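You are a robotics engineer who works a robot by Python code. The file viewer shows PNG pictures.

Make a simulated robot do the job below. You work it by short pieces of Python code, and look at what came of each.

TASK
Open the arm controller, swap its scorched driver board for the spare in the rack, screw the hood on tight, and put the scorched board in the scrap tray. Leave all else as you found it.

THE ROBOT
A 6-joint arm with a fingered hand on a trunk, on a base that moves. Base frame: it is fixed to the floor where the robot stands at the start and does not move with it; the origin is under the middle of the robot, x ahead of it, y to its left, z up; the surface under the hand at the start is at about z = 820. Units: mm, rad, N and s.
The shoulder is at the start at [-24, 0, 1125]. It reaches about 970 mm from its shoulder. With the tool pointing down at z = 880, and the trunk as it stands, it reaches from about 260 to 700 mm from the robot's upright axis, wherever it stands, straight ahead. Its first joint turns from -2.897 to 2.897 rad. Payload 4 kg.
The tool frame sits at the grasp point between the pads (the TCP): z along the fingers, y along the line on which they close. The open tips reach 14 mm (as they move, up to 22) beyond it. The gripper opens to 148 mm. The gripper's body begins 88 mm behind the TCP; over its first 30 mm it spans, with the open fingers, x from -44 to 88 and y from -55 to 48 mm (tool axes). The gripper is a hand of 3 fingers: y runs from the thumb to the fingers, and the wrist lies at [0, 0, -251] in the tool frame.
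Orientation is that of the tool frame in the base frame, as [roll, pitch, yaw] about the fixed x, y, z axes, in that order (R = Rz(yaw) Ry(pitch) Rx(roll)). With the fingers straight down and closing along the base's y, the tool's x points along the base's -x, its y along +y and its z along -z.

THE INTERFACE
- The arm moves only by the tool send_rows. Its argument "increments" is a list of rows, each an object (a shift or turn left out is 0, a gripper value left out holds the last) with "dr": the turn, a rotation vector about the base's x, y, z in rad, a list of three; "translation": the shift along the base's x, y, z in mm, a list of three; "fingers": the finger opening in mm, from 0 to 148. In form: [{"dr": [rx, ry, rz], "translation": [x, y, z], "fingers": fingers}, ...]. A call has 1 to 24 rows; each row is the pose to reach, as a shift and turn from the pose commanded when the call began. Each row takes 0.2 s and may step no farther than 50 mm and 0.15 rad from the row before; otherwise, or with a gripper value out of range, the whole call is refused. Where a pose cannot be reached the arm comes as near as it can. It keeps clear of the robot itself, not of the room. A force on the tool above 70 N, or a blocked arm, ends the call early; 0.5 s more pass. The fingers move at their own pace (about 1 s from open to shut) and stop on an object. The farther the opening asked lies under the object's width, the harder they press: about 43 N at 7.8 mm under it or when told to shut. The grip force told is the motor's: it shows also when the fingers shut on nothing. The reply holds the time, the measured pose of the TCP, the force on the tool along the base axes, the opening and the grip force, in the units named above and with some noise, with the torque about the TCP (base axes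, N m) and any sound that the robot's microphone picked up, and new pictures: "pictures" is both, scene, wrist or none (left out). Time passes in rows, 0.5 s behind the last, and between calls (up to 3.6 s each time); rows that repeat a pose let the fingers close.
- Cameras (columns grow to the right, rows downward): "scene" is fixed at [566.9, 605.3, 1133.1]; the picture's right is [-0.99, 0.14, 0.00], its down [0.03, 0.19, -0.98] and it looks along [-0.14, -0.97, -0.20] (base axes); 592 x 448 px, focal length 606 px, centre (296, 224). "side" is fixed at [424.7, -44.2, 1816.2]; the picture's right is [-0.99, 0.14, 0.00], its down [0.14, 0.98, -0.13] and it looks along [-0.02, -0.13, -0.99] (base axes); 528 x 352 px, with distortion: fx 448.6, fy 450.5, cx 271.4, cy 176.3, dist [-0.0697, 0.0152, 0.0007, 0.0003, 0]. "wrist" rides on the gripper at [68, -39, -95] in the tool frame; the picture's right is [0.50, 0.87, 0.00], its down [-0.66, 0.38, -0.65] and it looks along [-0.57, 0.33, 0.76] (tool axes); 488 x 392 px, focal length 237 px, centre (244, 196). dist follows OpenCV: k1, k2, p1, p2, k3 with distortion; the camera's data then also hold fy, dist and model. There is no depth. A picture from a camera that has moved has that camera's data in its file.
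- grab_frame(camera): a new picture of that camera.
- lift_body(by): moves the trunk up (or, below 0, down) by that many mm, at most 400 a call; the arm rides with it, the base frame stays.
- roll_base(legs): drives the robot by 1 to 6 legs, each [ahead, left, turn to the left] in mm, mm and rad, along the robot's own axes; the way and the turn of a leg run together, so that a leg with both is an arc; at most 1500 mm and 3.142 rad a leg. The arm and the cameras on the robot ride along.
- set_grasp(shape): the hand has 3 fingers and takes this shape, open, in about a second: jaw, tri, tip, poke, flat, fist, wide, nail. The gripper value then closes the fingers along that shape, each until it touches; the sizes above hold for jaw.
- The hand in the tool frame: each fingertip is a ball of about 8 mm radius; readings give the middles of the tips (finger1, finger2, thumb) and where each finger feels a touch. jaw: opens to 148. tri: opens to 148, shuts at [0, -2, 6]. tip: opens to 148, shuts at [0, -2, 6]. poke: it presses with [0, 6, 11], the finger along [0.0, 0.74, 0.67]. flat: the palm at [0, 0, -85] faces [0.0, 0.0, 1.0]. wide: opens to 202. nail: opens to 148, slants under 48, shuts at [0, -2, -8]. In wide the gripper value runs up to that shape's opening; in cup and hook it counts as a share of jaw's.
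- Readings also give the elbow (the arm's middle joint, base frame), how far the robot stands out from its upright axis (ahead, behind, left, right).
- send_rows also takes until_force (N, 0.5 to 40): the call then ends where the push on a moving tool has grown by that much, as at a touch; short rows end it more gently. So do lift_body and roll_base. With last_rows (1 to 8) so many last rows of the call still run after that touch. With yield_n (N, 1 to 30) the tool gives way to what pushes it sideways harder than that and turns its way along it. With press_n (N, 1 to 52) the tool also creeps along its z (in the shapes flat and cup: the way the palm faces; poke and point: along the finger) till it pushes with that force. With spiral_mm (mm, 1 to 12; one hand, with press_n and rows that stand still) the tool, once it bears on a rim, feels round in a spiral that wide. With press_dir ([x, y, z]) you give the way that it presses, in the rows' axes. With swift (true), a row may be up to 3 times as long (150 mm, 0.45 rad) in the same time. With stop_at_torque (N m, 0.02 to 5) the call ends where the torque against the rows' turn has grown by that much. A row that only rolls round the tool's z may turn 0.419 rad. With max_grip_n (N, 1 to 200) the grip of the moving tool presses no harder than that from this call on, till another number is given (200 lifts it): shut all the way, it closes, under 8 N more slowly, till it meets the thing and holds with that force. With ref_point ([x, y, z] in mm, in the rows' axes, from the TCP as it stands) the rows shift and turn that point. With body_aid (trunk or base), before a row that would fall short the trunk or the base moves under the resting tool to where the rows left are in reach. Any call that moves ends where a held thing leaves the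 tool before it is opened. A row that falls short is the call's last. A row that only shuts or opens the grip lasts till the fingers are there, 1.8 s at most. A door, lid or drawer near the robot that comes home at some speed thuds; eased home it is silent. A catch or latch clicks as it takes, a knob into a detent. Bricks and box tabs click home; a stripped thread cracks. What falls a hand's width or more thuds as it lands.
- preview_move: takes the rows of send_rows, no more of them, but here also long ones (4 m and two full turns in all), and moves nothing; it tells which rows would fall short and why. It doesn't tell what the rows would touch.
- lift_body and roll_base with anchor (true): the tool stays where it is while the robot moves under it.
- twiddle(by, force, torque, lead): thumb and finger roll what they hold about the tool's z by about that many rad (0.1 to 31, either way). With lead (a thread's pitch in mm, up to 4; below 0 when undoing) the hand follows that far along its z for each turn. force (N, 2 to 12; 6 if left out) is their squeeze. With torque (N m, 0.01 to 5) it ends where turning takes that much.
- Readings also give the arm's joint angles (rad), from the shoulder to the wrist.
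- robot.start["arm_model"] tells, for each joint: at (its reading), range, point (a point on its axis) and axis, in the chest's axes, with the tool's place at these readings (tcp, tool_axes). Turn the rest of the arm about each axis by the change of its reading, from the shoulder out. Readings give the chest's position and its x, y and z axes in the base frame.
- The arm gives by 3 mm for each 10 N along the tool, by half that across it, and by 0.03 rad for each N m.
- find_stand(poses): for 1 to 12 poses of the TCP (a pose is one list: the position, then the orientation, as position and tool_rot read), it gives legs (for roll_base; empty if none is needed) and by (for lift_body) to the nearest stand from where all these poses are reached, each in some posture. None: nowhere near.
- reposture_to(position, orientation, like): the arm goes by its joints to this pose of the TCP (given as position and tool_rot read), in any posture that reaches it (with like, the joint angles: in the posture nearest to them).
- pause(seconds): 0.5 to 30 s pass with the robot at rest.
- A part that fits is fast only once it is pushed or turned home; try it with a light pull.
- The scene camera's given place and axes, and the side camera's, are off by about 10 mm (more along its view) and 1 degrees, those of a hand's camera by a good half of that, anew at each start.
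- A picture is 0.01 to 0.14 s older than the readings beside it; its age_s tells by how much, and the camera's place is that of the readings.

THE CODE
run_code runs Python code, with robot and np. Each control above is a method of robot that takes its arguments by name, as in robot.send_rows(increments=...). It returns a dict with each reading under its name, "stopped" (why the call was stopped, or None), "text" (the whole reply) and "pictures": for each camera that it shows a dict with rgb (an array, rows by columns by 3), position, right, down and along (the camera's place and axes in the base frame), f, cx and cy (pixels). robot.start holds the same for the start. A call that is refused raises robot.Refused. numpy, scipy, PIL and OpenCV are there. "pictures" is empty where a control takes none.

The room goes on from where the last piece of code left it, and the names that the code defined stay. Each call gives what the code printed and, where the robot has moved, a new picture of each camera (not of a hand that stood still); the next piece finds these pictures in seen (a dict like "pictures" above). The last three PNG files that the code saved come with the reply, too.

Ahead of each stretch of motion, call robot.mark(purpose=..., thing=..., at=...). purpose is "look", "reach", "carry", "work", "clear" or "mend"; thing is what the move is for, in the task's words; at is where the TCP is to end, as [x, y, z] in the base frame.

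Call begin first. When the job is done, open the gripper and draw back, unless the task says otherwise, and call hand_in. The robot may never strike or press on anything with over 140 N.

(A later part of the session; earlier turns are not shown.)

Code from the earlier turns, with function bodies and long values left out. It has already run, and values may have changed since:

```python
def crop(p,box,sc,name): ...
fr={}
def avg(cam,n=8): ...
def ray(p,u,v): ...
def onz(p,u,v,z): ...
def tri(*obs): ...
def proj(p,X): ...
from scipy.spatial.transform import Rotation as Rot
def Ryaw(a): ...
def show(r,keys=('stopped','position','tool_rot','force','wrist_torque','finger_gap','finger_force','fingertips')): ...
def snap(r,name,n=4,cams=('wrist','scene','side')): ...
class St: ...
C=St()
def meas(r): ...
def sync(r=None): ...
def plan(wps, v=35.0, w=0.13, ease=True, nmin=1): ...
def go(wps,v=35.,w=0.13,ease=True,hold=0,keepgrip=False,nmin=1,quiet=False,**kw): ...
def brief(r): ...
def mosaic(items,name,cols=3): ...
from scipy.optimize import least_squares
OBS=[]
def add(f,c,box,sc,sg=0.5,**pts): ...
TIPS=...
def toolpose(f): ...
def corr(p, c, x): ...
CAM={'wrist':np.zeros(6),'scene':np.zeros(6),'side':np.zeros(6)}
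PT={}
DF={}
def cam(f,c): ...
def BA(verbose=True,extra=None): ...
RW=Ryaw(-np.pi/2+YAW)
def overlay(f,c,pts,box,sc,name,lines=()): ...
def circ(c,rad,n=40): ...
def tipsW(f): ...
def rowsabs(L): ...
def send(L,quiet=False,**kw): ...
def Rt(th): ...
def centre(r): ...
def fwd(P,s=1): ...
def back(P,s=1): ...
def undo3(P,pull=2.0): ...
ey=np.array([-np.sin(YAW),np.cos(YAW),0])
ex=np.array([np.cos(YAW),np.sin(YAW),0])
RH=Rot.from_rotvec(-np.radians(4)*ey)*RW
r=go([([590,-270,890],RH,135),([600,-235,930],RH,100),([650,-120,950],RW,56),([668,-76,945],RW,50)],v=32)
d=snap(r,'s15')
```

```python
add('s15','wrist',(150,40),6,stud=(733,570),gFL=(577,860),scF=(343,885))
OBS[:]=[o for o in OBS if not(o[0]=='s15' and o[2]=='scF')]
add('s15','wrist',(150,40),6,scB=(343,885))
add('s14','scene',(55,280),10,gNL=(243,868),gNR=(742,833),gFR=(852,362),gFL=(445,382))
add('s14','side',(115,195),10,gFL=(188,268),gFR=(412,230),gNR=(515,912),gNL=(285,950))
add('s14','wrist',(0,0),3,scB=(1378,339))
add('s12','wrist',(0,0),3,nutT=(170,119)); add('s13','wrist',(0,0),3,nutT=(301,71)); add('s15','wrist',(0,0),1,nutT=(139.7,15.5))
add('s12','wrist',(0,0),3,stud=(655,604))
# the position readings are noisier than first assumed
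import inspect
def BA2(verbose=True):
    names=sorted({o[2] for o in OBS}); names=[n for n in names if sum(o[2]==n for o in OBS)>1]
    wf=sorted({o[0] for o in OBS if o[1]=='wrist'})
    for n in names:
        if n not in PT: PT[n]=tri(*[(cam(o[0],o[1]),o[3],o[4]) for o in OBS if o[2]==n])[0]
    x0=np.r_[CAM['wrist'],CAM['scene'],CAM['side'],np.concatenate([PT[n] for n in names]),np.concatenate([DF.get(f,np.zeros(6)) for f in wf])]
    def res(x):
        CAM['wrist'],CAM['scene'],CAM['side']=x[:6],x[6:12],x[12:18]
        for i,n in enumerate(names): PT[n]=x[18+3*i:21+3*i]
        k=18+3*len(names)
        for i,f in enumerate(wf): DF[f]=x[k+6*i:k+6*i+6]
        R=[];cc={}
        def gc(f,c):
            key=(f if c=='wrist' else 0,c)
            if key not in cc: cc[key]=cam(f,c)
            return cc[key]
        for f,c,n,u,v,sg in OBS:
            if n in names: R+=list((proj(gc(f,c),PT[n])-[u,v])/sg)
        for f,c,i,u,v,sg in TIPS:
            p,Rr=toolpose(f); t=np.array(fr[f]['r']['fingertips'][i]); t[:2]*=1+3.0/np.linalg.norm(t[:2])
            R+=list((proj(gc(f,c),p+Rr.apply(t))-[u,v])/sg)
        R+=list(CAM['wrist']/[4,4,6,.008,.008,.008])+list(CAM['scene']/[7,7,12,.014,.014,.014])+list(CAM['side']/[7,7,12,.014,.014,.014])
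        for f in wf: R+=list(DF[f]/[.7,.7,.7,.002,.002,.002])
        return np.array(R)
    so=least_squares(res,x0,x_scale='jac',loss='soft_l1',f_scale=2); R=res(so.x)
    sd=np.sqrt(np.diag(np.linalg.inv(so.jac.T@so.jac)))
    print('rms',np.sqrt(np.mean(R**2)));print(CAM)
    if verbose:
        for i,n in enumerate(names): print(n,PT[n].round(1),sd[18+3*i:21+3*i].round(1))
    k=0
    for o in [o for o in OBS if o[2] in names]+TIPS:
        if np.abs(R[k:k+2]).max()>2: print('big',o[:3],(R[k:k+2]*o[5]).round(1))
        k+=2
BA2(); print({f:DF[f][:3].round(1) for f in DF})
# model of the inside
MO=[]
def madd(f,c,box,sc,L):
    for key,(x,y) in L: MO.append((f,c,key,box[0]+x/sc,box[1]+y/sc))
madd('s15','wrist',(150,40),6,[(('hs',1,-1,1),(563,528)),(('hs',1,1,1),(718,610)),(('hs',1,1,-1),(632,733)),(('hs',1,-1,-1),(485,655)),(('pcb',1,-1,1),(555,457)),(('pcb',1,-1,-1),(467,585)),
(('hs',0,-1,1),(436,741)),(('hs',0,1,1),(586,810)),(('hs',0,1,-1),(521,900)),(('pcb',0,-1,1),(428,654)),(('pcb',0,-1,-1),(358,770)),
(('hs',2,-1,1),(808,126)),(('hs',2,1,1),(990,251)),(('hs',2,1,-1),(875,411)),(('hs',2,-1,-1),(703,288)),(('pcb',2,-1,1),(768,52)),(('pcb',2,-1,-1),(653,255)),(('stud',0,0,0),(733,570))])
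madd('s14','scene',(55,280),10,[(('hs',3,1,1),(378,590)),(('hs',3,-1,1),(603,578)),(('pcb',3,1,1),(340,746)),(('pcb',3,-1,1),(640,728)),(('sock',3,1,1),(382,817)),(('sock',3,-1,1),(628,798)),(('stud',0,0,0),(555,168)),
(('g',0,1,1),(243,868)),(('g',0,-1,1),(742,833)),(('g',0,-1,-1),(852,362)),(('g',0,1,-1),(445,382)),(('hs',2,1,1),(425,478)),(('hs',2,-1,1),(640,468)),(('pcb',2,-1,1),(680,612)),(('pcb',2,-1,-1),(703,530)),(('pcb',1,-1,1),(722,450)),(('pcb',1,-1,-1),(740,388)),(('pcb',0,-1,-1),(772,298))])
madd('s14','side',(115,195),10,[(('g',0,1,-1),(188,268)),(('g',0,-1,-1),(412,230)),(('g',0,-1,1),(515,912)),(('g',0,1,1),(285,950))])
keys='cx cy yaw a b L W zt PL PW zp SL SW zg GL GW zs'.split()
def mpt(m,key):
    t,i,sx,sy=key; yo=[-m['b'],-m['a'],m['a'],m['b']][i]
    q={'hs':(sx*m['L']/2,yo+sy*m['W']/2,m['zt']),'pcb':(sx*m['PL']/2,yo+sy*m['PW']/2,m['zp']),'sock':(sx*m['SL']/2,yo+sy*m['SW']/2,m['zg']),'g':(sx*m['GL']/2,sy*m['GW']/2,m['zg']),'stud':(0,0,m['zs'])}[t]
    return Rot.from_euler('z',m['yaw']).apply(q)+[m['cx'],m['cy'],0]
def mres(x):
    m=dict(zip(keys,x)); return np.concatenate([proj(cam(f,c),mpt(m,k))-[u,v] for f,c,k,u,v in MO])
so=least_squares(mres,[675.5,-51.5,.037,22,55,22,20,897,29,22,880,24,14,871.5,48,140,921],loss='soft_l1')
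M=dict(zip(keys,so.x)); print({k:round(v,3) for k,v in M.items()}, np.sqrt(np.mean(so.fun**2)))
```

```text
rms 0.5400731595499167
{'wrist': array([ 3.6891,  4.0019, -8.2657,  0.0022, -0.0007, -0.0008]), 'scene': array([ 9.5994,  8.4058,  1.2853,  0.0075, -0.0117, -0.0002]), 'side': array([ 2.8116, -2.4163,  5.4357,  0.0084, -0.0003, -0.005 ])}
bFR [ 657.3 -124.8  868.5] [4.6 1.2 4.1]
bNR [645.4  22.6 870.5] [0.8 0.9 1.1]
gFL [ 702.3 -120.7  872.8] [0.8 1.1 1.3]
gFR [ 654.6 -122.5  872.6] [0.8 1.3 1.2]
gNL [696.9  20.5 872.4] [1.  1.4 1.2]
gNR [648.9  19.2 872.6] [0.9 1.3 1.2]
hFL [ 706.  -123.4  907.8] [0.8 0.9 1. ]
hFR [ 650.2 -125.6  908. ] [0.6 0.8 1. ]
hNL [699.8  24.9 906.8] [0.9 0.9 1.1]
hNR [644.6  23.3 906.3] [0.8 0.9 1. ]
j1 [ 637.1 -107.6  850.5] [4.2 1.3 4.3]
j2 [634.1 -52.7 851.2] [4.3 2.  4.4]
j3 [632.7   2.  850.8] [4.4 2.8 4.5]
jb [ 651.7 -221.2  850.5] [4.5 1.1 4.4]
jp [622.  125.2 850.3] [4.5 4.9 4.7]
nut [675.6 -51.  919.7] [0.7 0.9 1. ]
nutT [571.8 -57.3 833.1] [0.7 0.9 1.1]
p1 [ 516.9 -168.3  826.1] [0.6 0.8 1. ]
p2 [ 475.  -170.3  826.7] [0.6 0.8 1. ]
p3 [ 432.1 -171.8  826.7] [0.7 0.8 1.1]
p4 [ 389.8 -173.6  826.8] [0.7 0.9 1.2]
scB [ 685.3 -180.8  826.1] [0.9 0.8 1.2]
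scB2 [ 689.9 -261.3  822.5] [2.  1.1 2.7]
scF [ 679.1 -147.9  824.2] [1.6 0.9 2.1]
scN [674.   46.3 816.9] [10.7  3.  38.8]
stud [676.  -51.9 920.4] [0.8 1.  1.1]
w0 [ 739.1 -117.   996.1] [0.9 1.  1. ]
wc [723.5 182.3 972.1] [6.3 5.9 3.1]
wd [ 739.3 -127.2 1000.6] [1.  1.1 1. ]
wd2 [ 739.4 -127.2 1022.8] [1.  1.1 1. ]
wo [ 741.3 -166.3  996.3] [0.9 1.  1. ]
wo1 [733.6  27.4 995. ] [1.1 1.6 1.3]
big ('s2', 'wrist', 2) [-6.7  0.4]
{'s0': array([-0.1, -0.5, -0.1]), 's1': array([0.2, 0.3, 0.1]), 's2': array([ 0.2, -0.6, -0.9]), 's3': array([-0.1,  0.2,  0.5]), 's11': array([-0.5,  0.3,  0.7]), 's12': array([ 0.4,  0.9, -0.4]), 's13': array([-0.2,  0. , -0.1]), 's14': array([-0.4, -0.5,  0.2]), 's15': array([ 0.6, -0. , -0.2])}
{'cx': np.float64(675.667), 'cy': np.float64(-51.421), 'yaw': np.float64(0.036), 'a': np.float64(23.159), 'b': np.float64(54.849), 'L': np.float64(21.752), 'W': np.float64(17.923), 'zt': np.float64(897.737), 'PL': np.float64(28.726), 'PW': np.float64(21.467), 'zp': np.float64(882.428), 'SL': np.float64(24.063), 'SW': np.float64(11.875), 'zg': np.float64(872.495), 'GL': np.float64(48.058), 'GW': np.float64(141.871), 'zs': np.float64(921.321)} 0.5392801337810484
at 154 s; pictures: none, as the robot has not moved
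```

```python
SC=mpt(M,('hs',1,0,0)); print(SC)
RB=Rot.from_rotvec(-np.radians(2)*ey)*RW
GP=SC+ex*11.0; GP[2]=897.2; print(GP)
robot.mark(purpose='reach',thing='scorched driver board',at=GP.round(1).tolist())
r=go([(GP+[-2,0,42],RB,54),(GP+[0,0,30],RB,54),(GP+[0,0,12],RB,54)],v=16)
r=go([(GP,RB,54)],v=4,ease=False,until_force=3)
d=snap(r,'s16')
def boxlines(m,i,dz=0):
    return [[mpt(m,(t,i,a,b))+[0,0,dz] for a,b in((1,1),(1,-1),(-1,-1),(-1,1),(1,1))] for t in('hs','pcb')]
overlay('s16','wrist',tipsW('s16'),(130,70,350,290),6,'a.png',boxlines(M,1)+boxlines(M,0))
overlay('s16','scene',tipsW('s16'),(40,220,200,380),7,'b.png',boxlines(M,1))
```

```text
[676.5094 -74.5643 897.7375]
[687.502  -74.1612 897.2   ]
t: 155.5 | position: [688.1, -75.7, 907.8] | tool_rot: [3.108, -0.003, 1.604] | force: [0.9, 0.2, 0.8] | wrist_torque: [0.0, 0.0, 0.0] | finger_gap: 53.3 | finger_force: 0.0 | fingertips: [[30.3, 17.6, 5.8], [-30.3, 17.1, 6.6], [0.3, -34.3, 5.0]] | joints allow a turn about the tool's z of: [2.967, -2.793]
t: 156.5 | position: [687.1, -75.8, 896.4] | tool_rot: [3.108, -0.003, 1.604] | force: [-0.5, 0.0, -0.4] | wrist_torque: [-0.03, -0.02, 0.0] | finger_gap: 53.3 | finger_force: 0.1 | fingertips: [[30.3, 17.6, 5.8], [-30.3, 17.1, 6.6], [0.3, -34.3, 5.0]] | joints allow a turn about the tool's z of: [2.967, -2.793]
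at 156 s; pictures: scene, wrist, side, a.png, b.png
```

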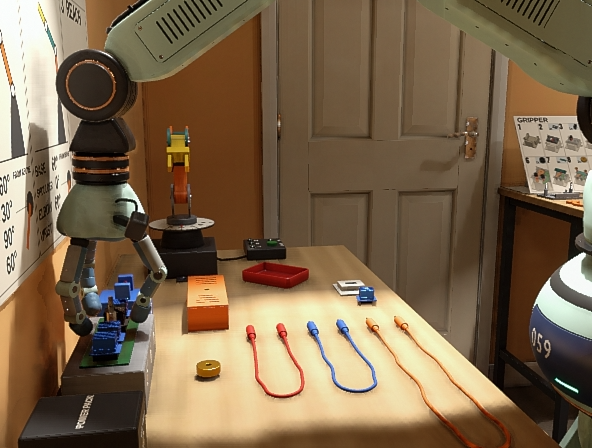

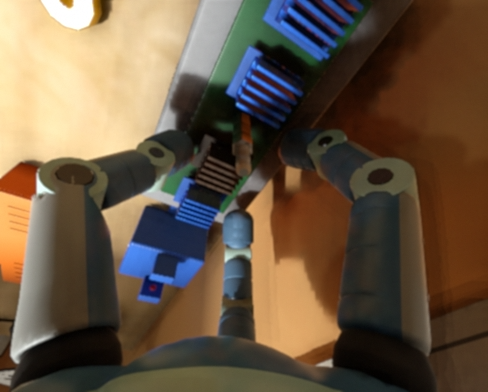

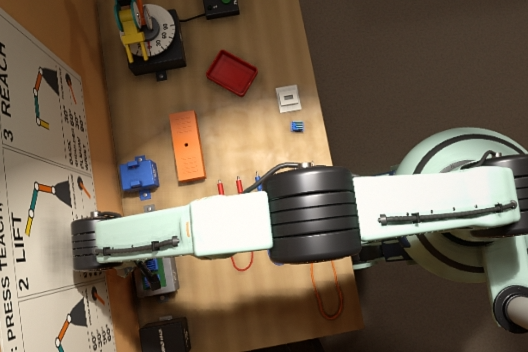

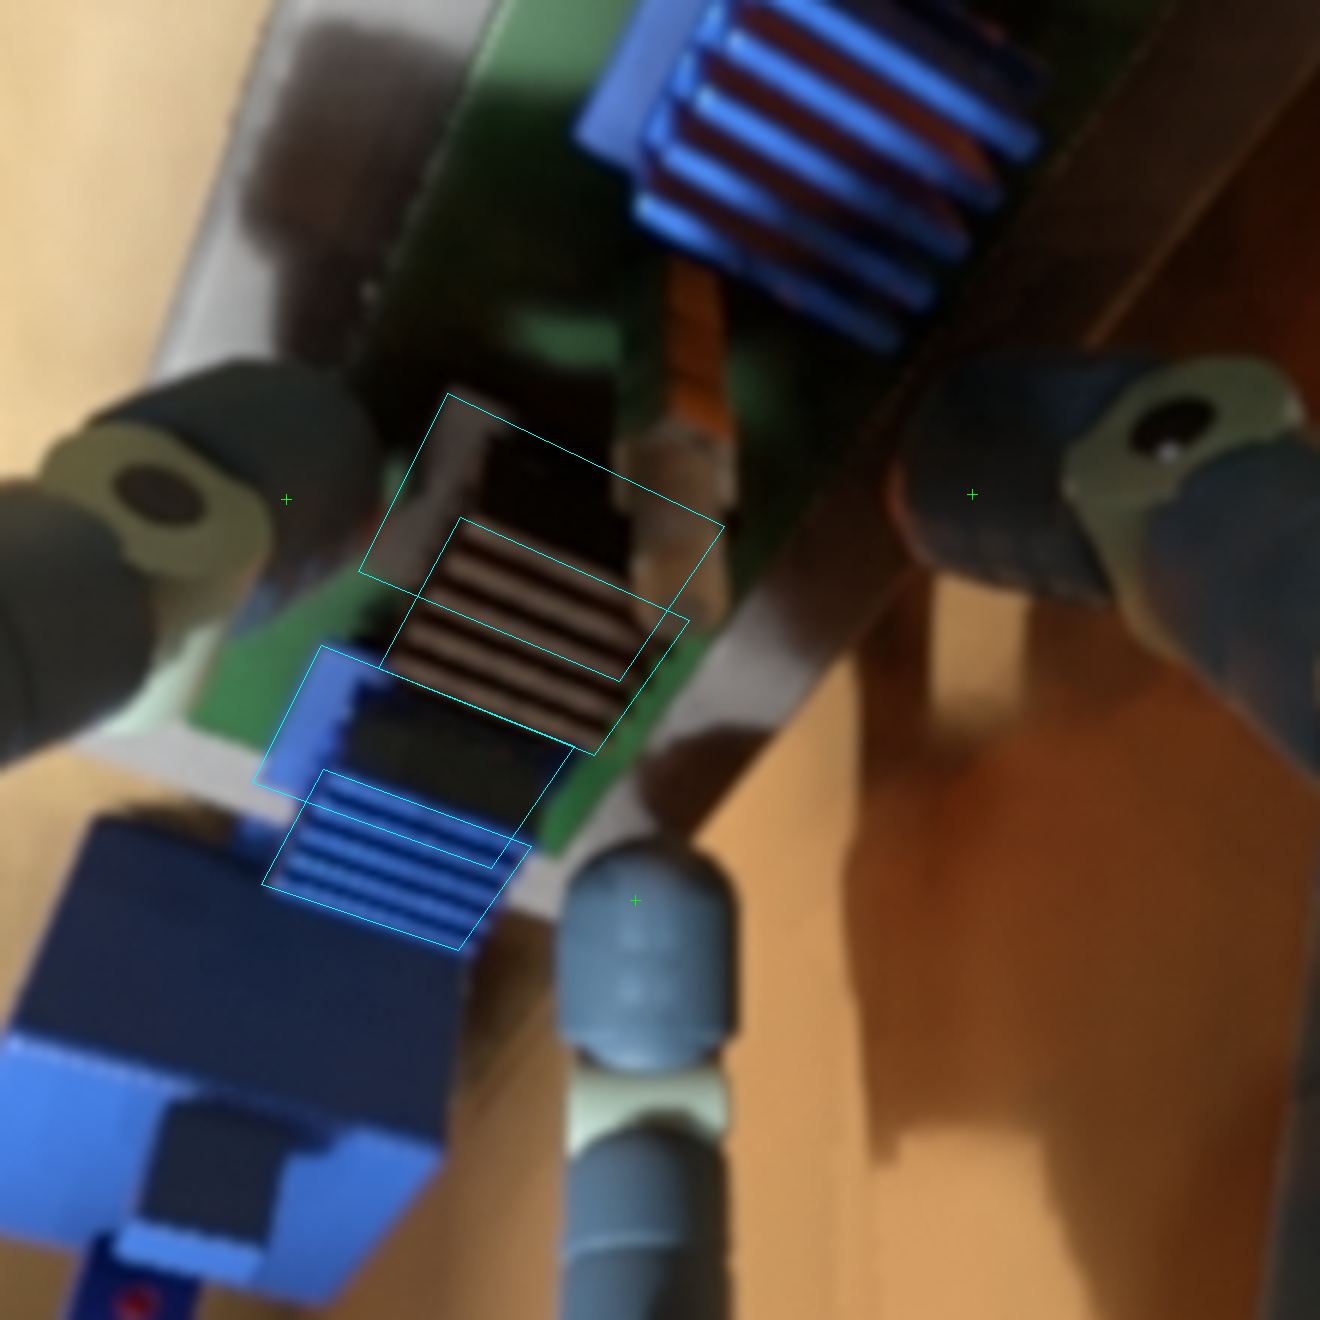

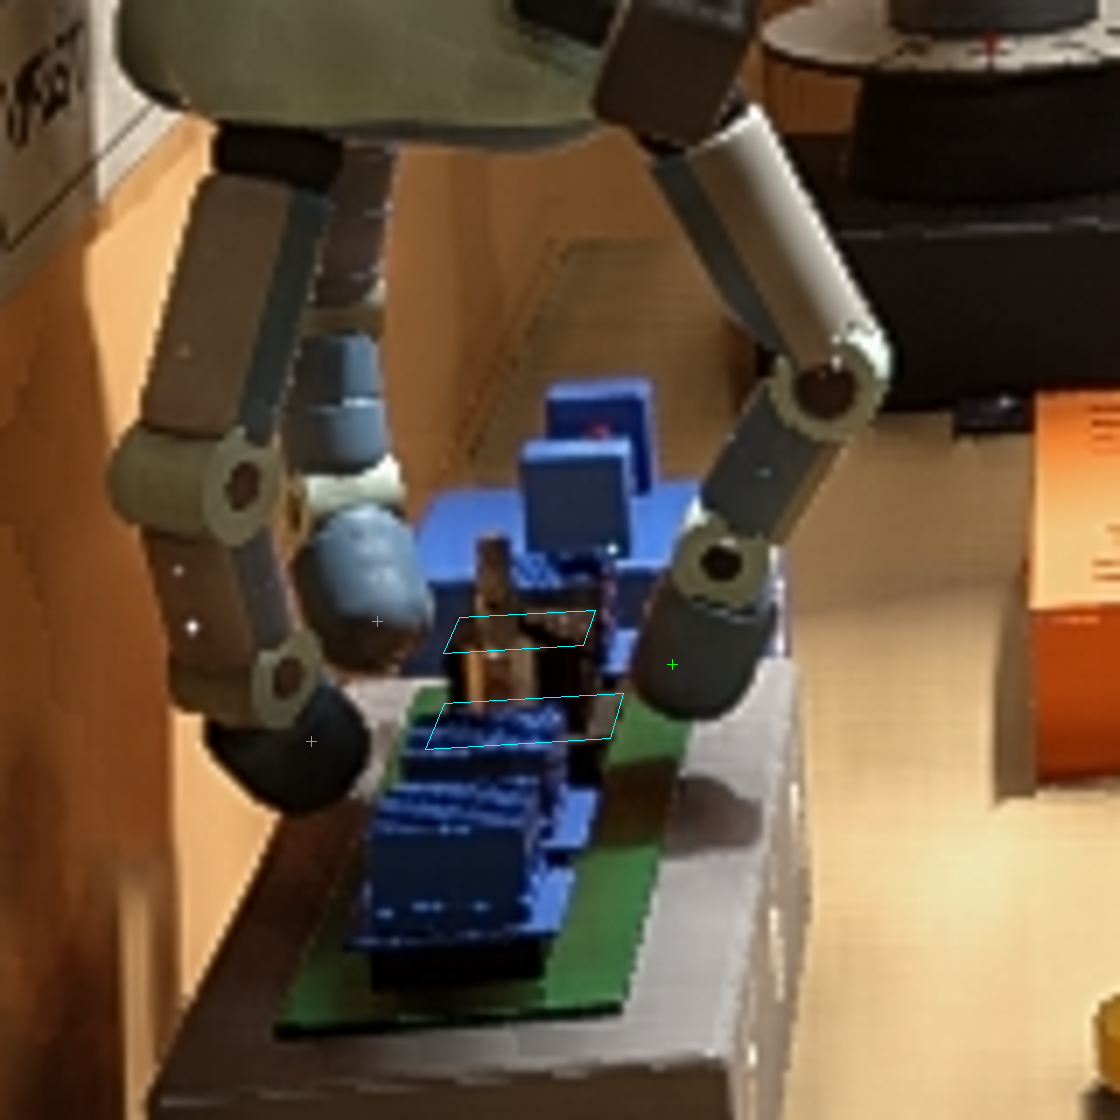

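```python
C.p=np.array([687.6,-75.6,896.8]) # where the arm really stands
Q=np.array([687.5,-74.2,896.8])
r=send([(Q,RB,48),(Q,RB,0),(Q,RB,0),(Q,RB,0)],max_grip_n=7)
d=snap(r,'s17')
overlay('s17','wrist',tipsW('s17'),(130,70,350,290),6,'a.png',boxlines(M,1)[:1])
overlay('s17','scene',tipsW('s17'),(40,220,200,380),7,'b.png',boxlines(M,1)[:1])
```

```text
t: 158.9 | position: [689.1, -73.1, 897.1] | tool_rot: [3.108, -0.001, 1.604] | force: [1.4, -2.3, 0.3] | mean force: [0.97, -0.31, 0.65] | wrist_torque: [-0.04, -0.05, -0.01] | finger_gap: 23.4 | finger_force: 5.1 | fingertips: [[9.5, 5.8, 6.0], [-11.3, 6.8, 7.2], [-0.1, -27.4, 6.0]] | touch: [[11.2, 3.9, 13.8], [-11.1, 3.0, 14.2], [-0.2, -22.6, 7.0]] | joints allow a turn about the tool's z of: [2.967, -2.967]
at 159 s; pictures: scene, wrist, side, a.png, b.png
```

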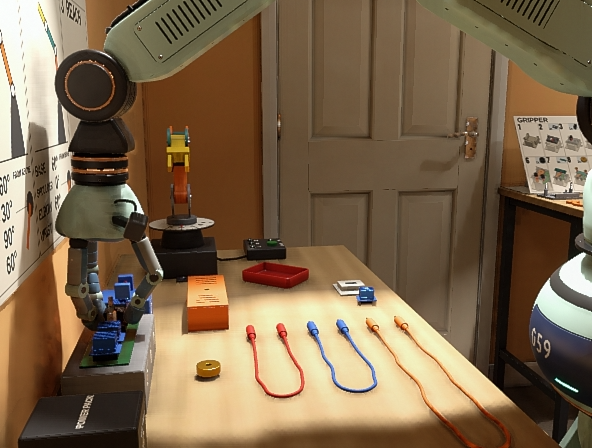

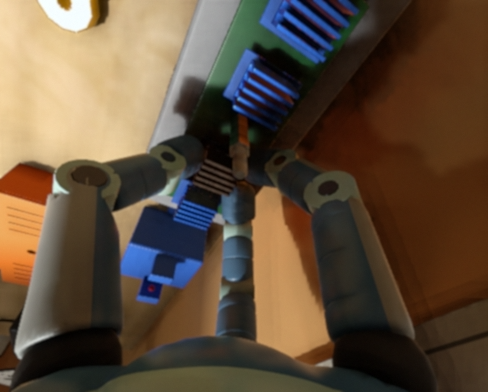

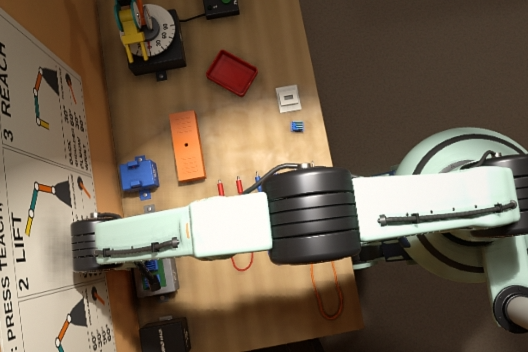

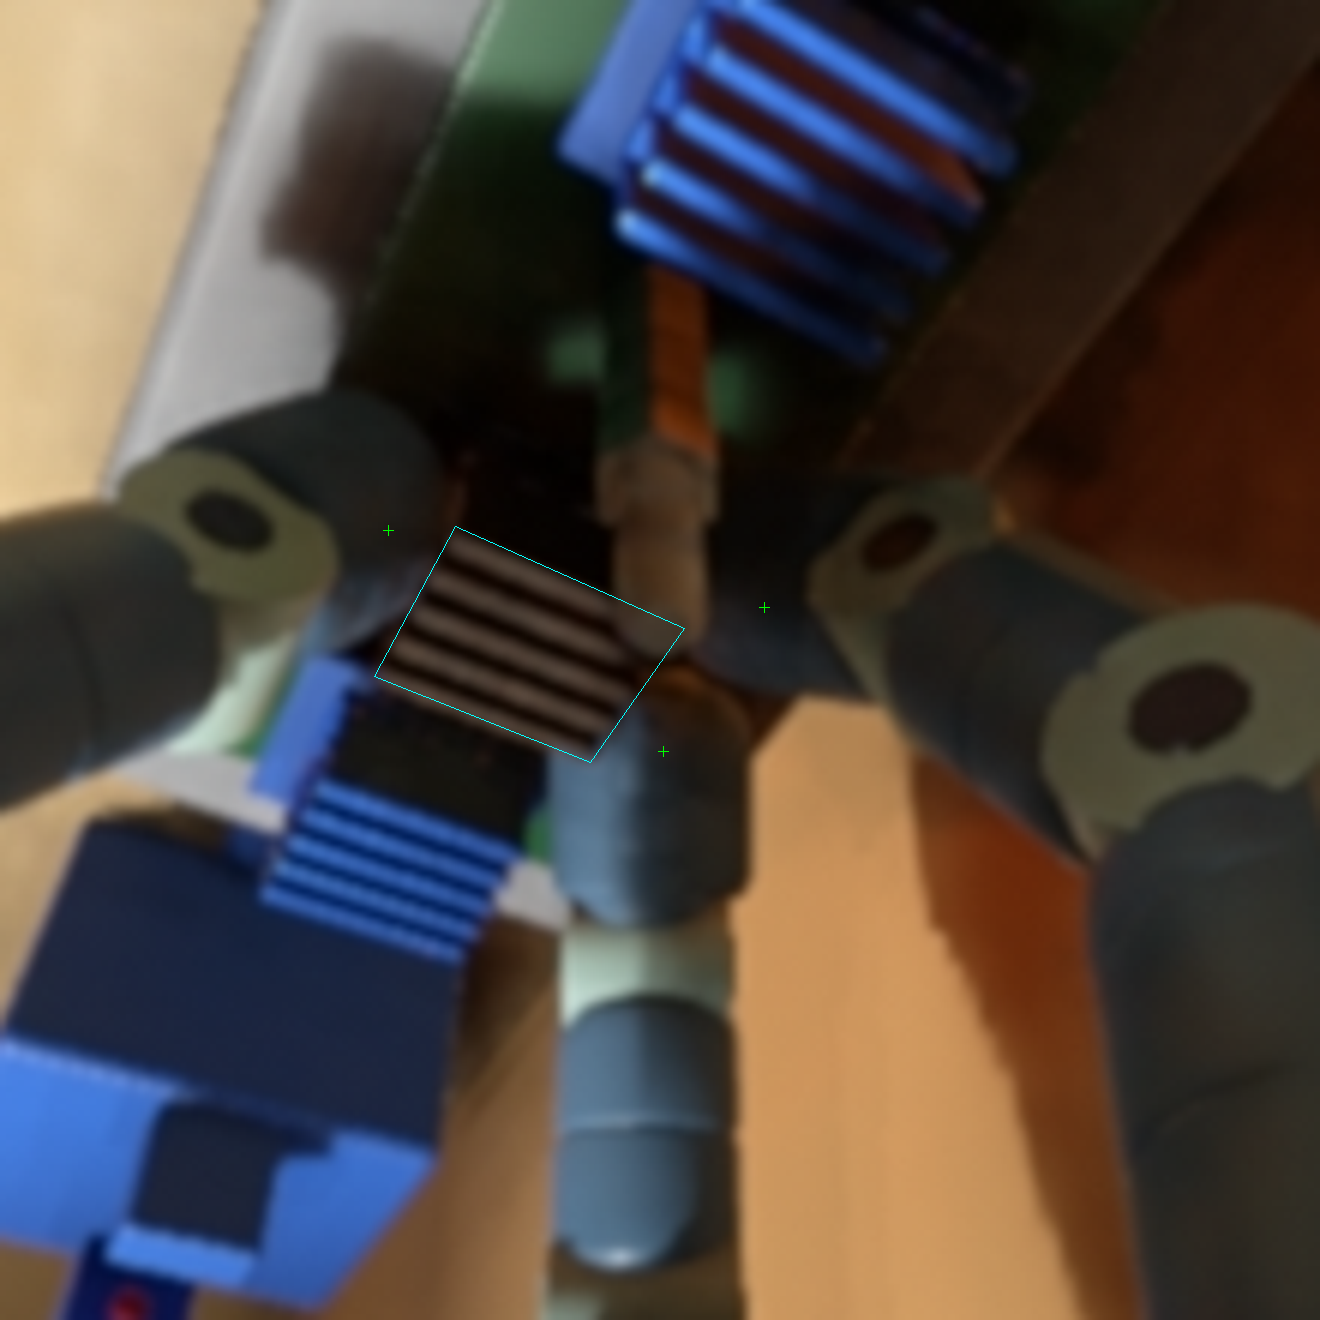

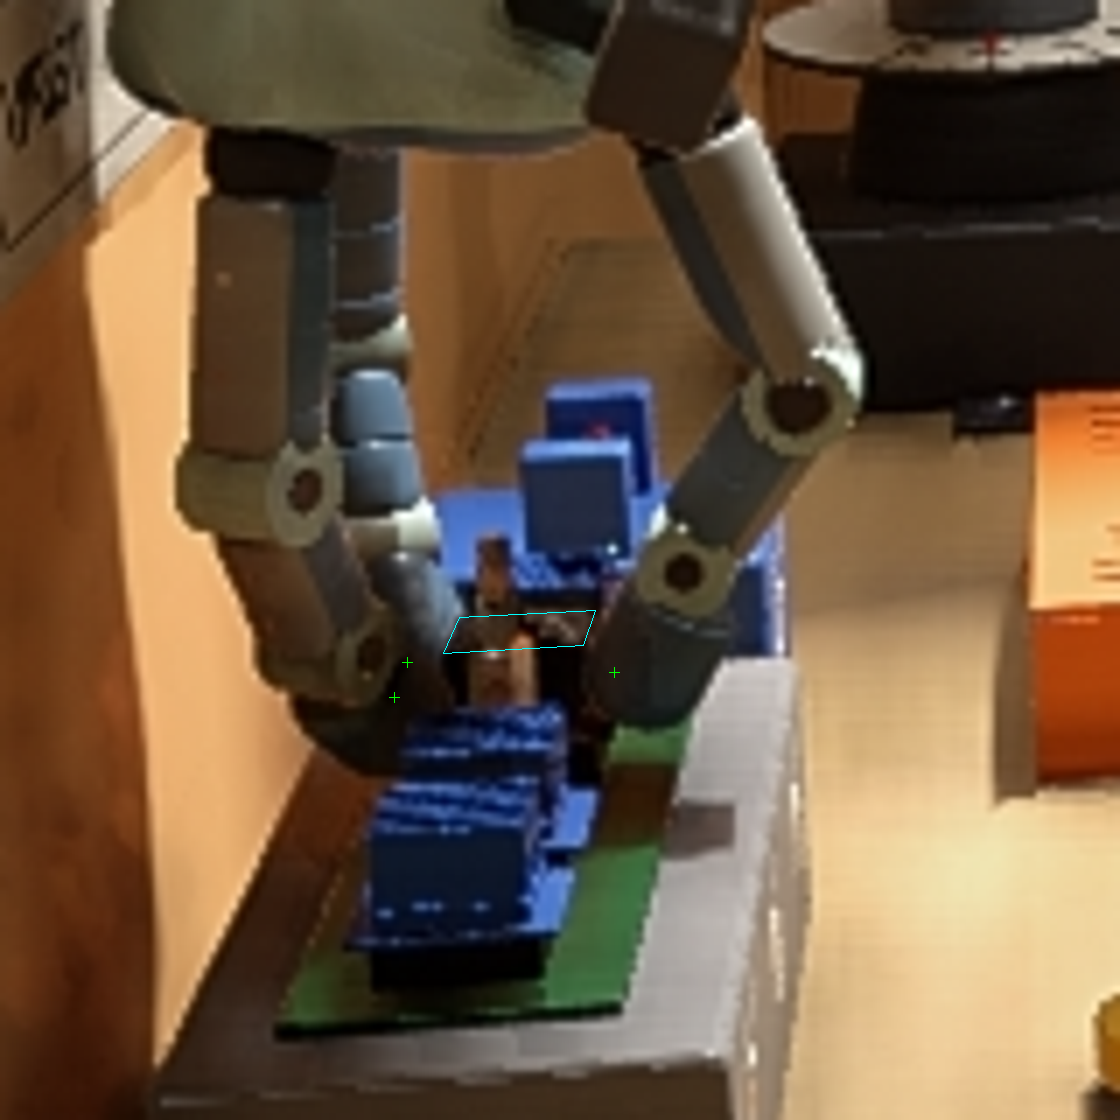

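```python
Q=np.array([687.8,-74.4,898.5])
r=send([(Q,RB,0),(Q,RB,0)],max_grip_n=7)
r=send([(Q,RB,0),(Q,RB,0),(Q,RB,0)],max_grip_n=28)
d=snap(r,'s18')
overlay('s18','wrist',tipsW('s18'),(130,70,350,290),6,'a.png',boxlines(M,1)[:1])
```

```text
t: 159.6 | position: [689.1, -73.3, 897.3] | tool_rot: [3.108, -0.001, 1.604] | force: [-0.5, -2.1, -4.3] | wrist_torque: [-0.05, -0.06, 0.03] | finger_gap: 24.0 | finger_force: 6.8 | fingertips: [[9.5, 5.8, 6.0], [-10.1, 7.0, 7.2], [-0.1, -27.4, 6.0]] | touch: [[10.9, 2.0, 13.4], [-11.3, 3.1, 13.6], [-0.1, -22.7, 5.9]] | joints allow a turn about the tool's z of: [2.967, -2.967]
t: 160.6 | position: [687.6, -74.6, 896.2] | tool_rot: [3.108, -0.001, 1.604] | force: [-2.4, -1.4, -5.4] | mean force: [-1.35, -1.6, -5.45] | wrist_torque: [-0.05, -0.01, 0.0] | finger_gap: 23.3 | finger_force: 28.1 | fingertips: [[2.8, 4.4, 3.9], [-6.1, 4.1, 5.4], [0.3, -26.8, 5.7]] | touch: [-, -, [-0.7, -21.8, 5.1]] | joints allow a turn about the tool's z of: [2.967, -2.967]
at 161 s; pictures: scene, wrist, side, a.png
```

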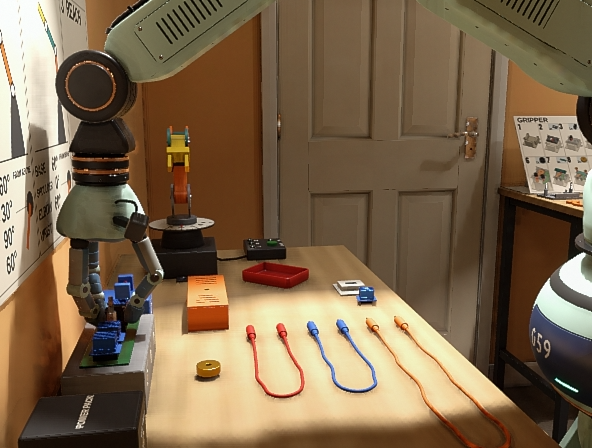

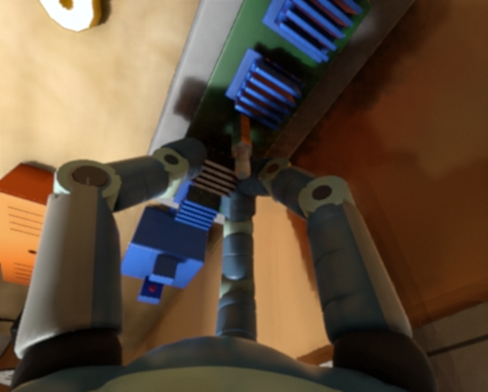

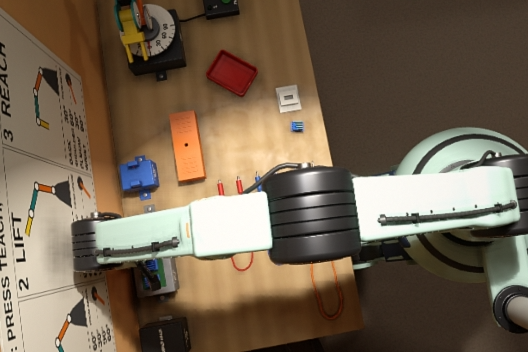

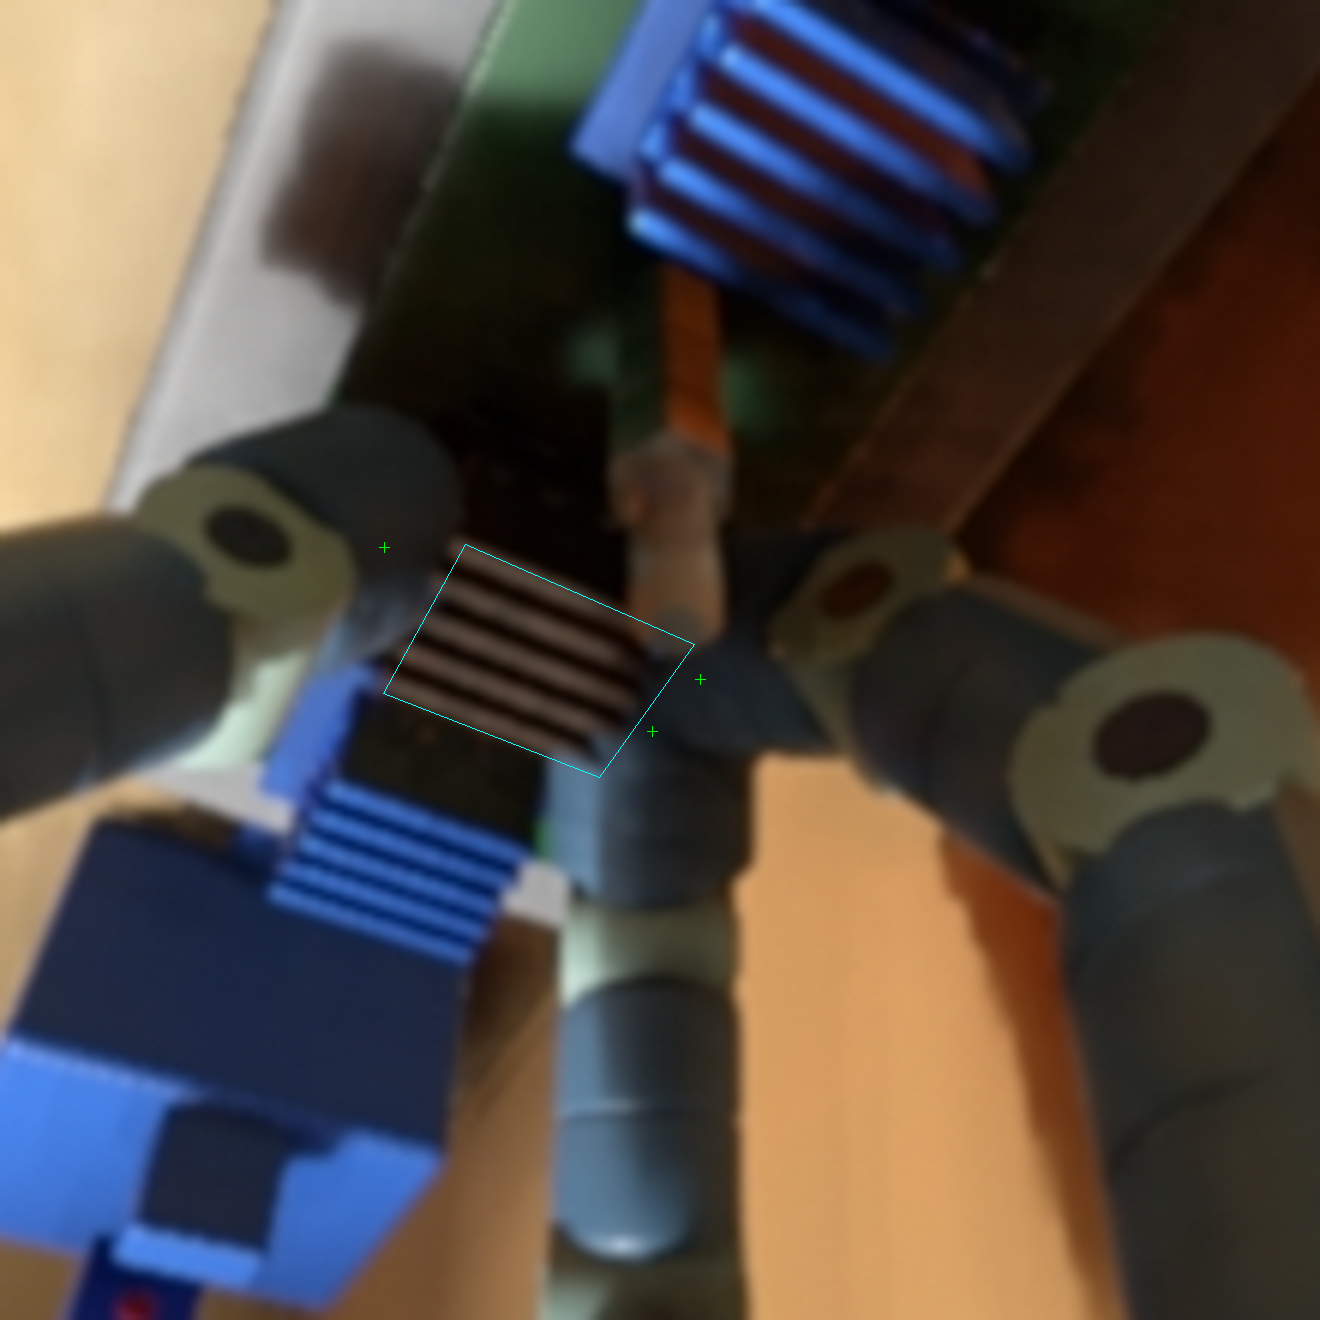

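```python
robot.mark(purpose='work',thing='scorched driver board',at=[687.6,-74.6,912])
r=go([([687.4,-74.7,912],None,None)],v=1.5,ease=False,until_force=22)
d=snap(r,'s19')
overlay('s19','wrist',tipsW('s19'),(130,70,350,290),6,'a.png',boxlines(M,1)[:1])
overlay('s19','scene',tipsW('s19'),(40,220,200,380),7,'b.png',boxlines(M,1)[:1])
```

```text
t: 162.9 | position: [686.8, -74.2, 913.2] | tool_rot: [3.108, -0.003, 1.604] | force: [0.4, 0.3, -0.3] | wrist_torque: [0.0, -0.01, -0.03] | finger_gap: 23.6 | finger_force: 28.3 | fingertips: [[2.8, 4.4, 3.9], [-6.1, 4.1, 5.4], [0.3, -26.8, 5.7]] | touch: [-, -, [0.0, -22.4, 5.0]] | joints allow a turn about the tool's z of: [2.967, -2.793] | heard: pop
at 163 s; pictures: scene, wrist, side, a.png, b.png
```

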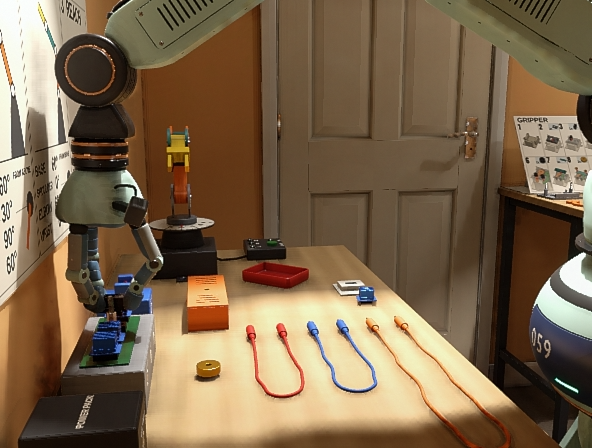

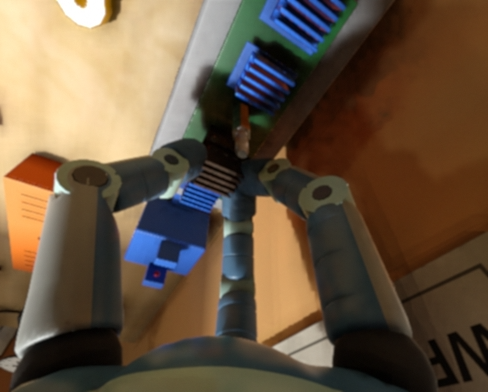

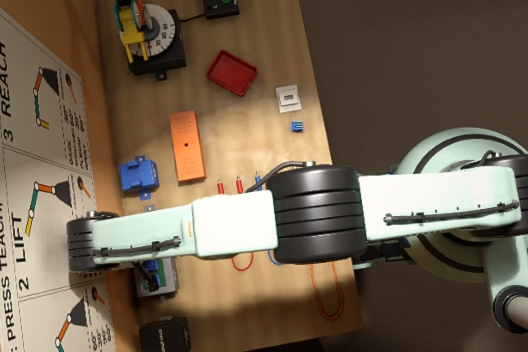

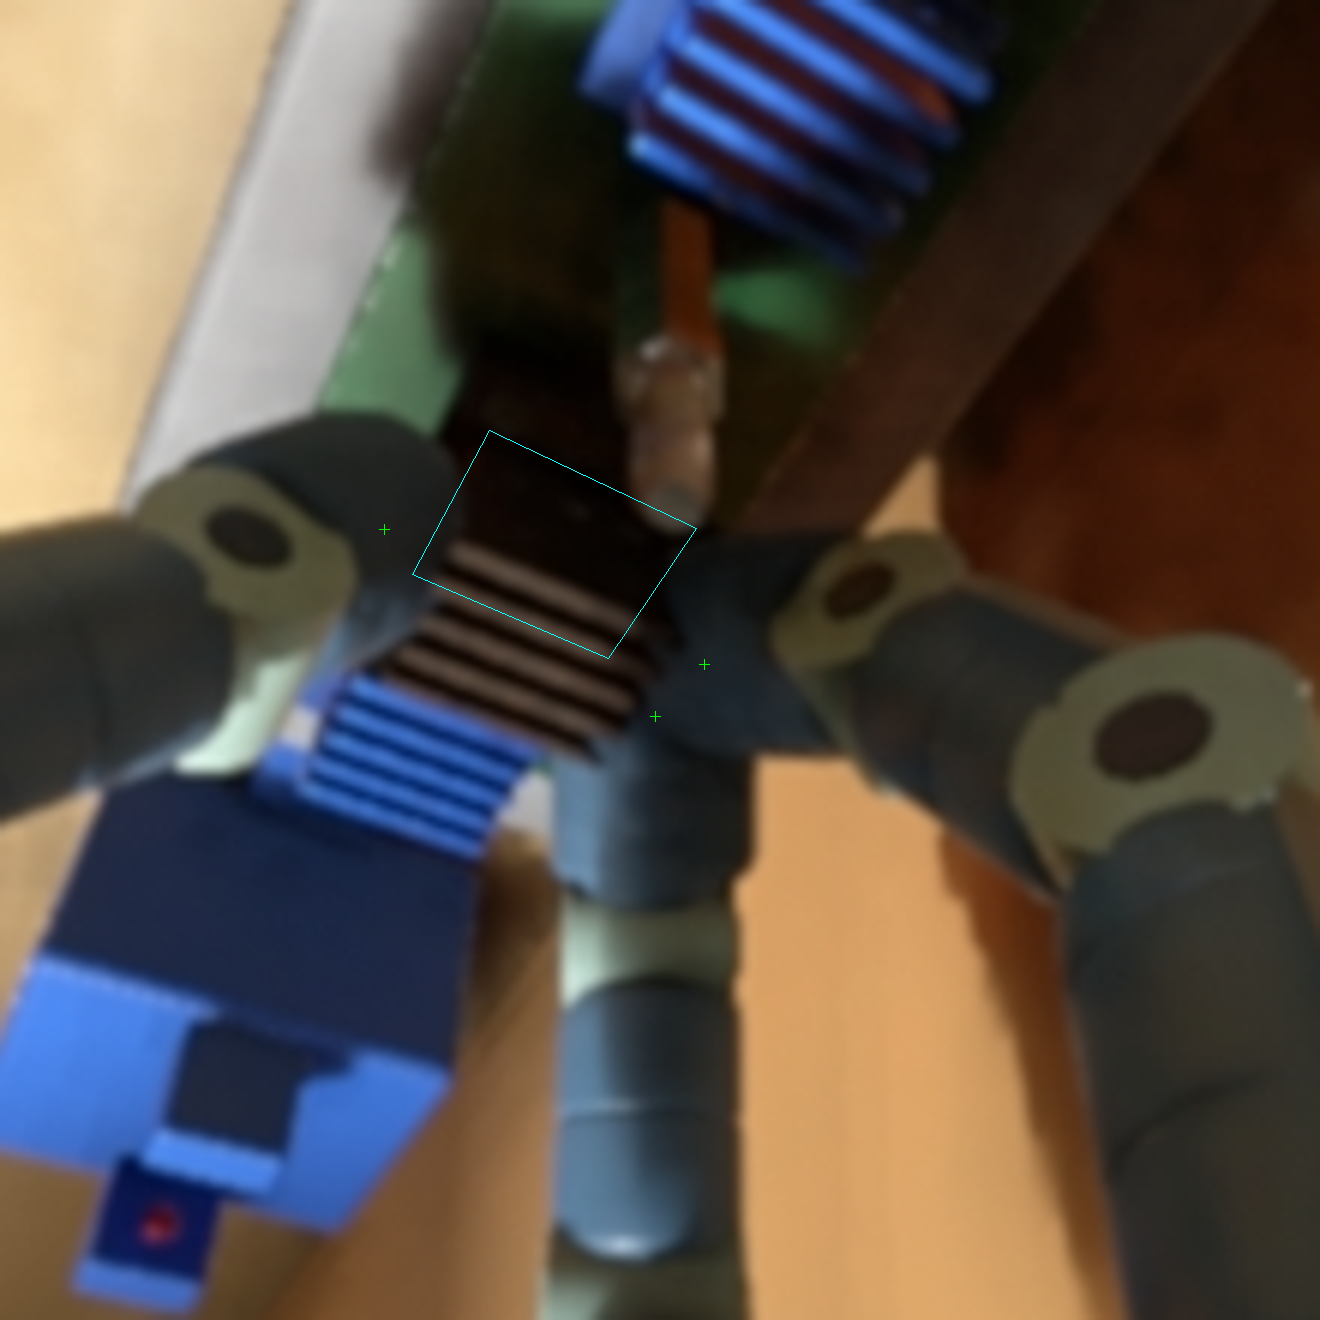

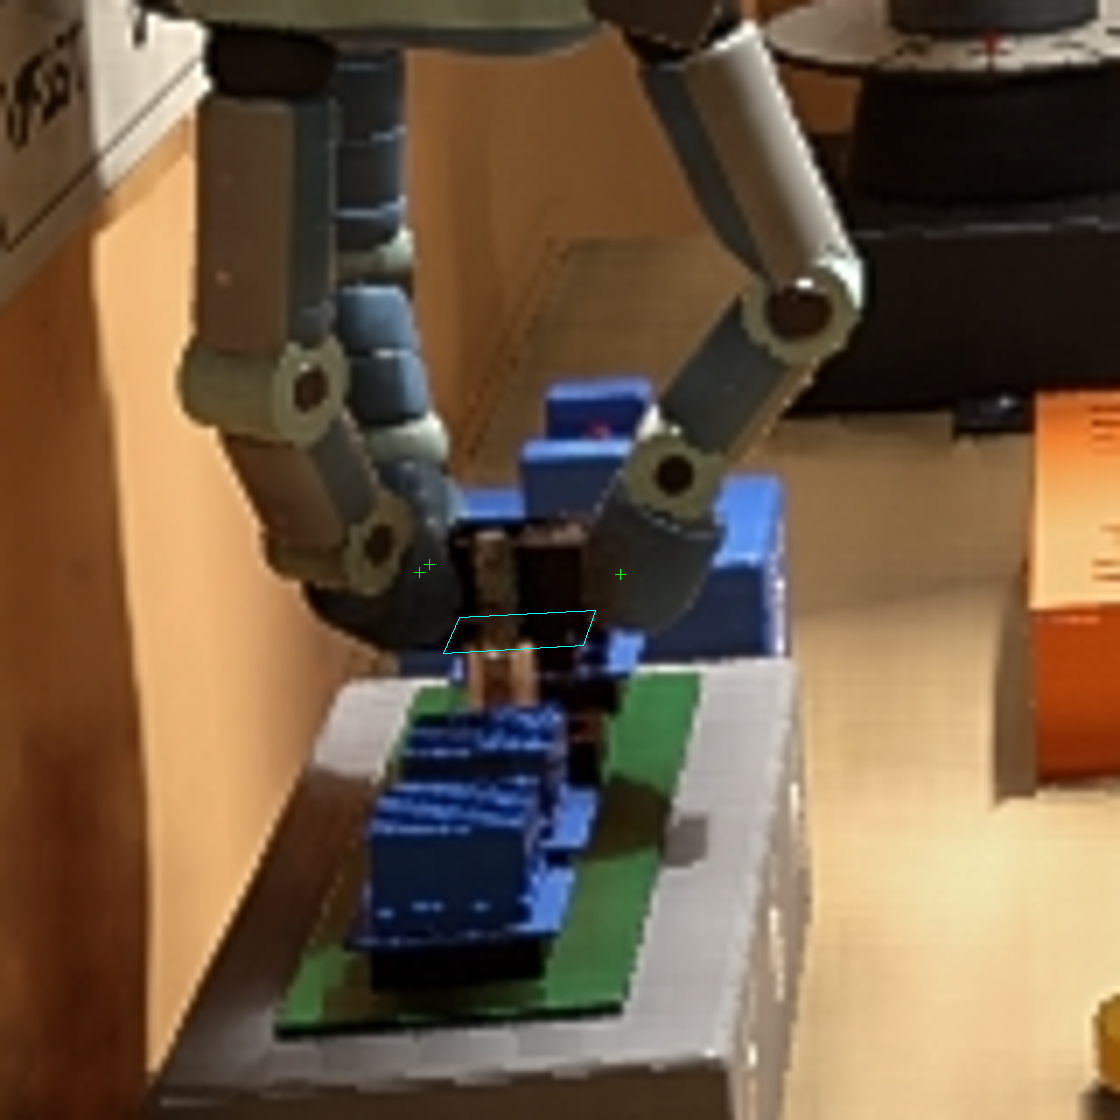

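```python
robot.mark(purpose='carry',thing='scorched driver board',at=[425,-285,846])
r=go([([686,-75,936],None,None),([650,-92,942],None,None),([540,-185,930],None,None),([440,-272,910],None,None),([425,-285,895],None,None)],v=36)
d=snap(r,'s20')
crop(d['wrist'],(40,0,260,200),6,'a.png')
crop(d['scene'],(250,220,400,320),9,'b.png')
crop(d['side'],(115,195,195,310),10,'c.png')
```

```text
t: 166.0 | position: [425.2, -284.1, 896.4] | tool_rot: [3.105, -0.003, 1.604] | force: [-0.5, 1.3, -0.3] | wrist_torque: [0.03, -0.03, 0.05] | finger_gap: 23.7 | finger_force: 27.6 | fingertips: [[2.8, 4.4, 3.9], [-6.1, 4.1, 5.4], [0.3, -26.8, 5.7]] | touch: [-, -, [0.1, -21.5, 5.0]] | joints allow a turn about the tool's z of: [3.665, -2.269]
at 166 s; pictures: scene, wrist, side, a.png, b.png, c.png
```

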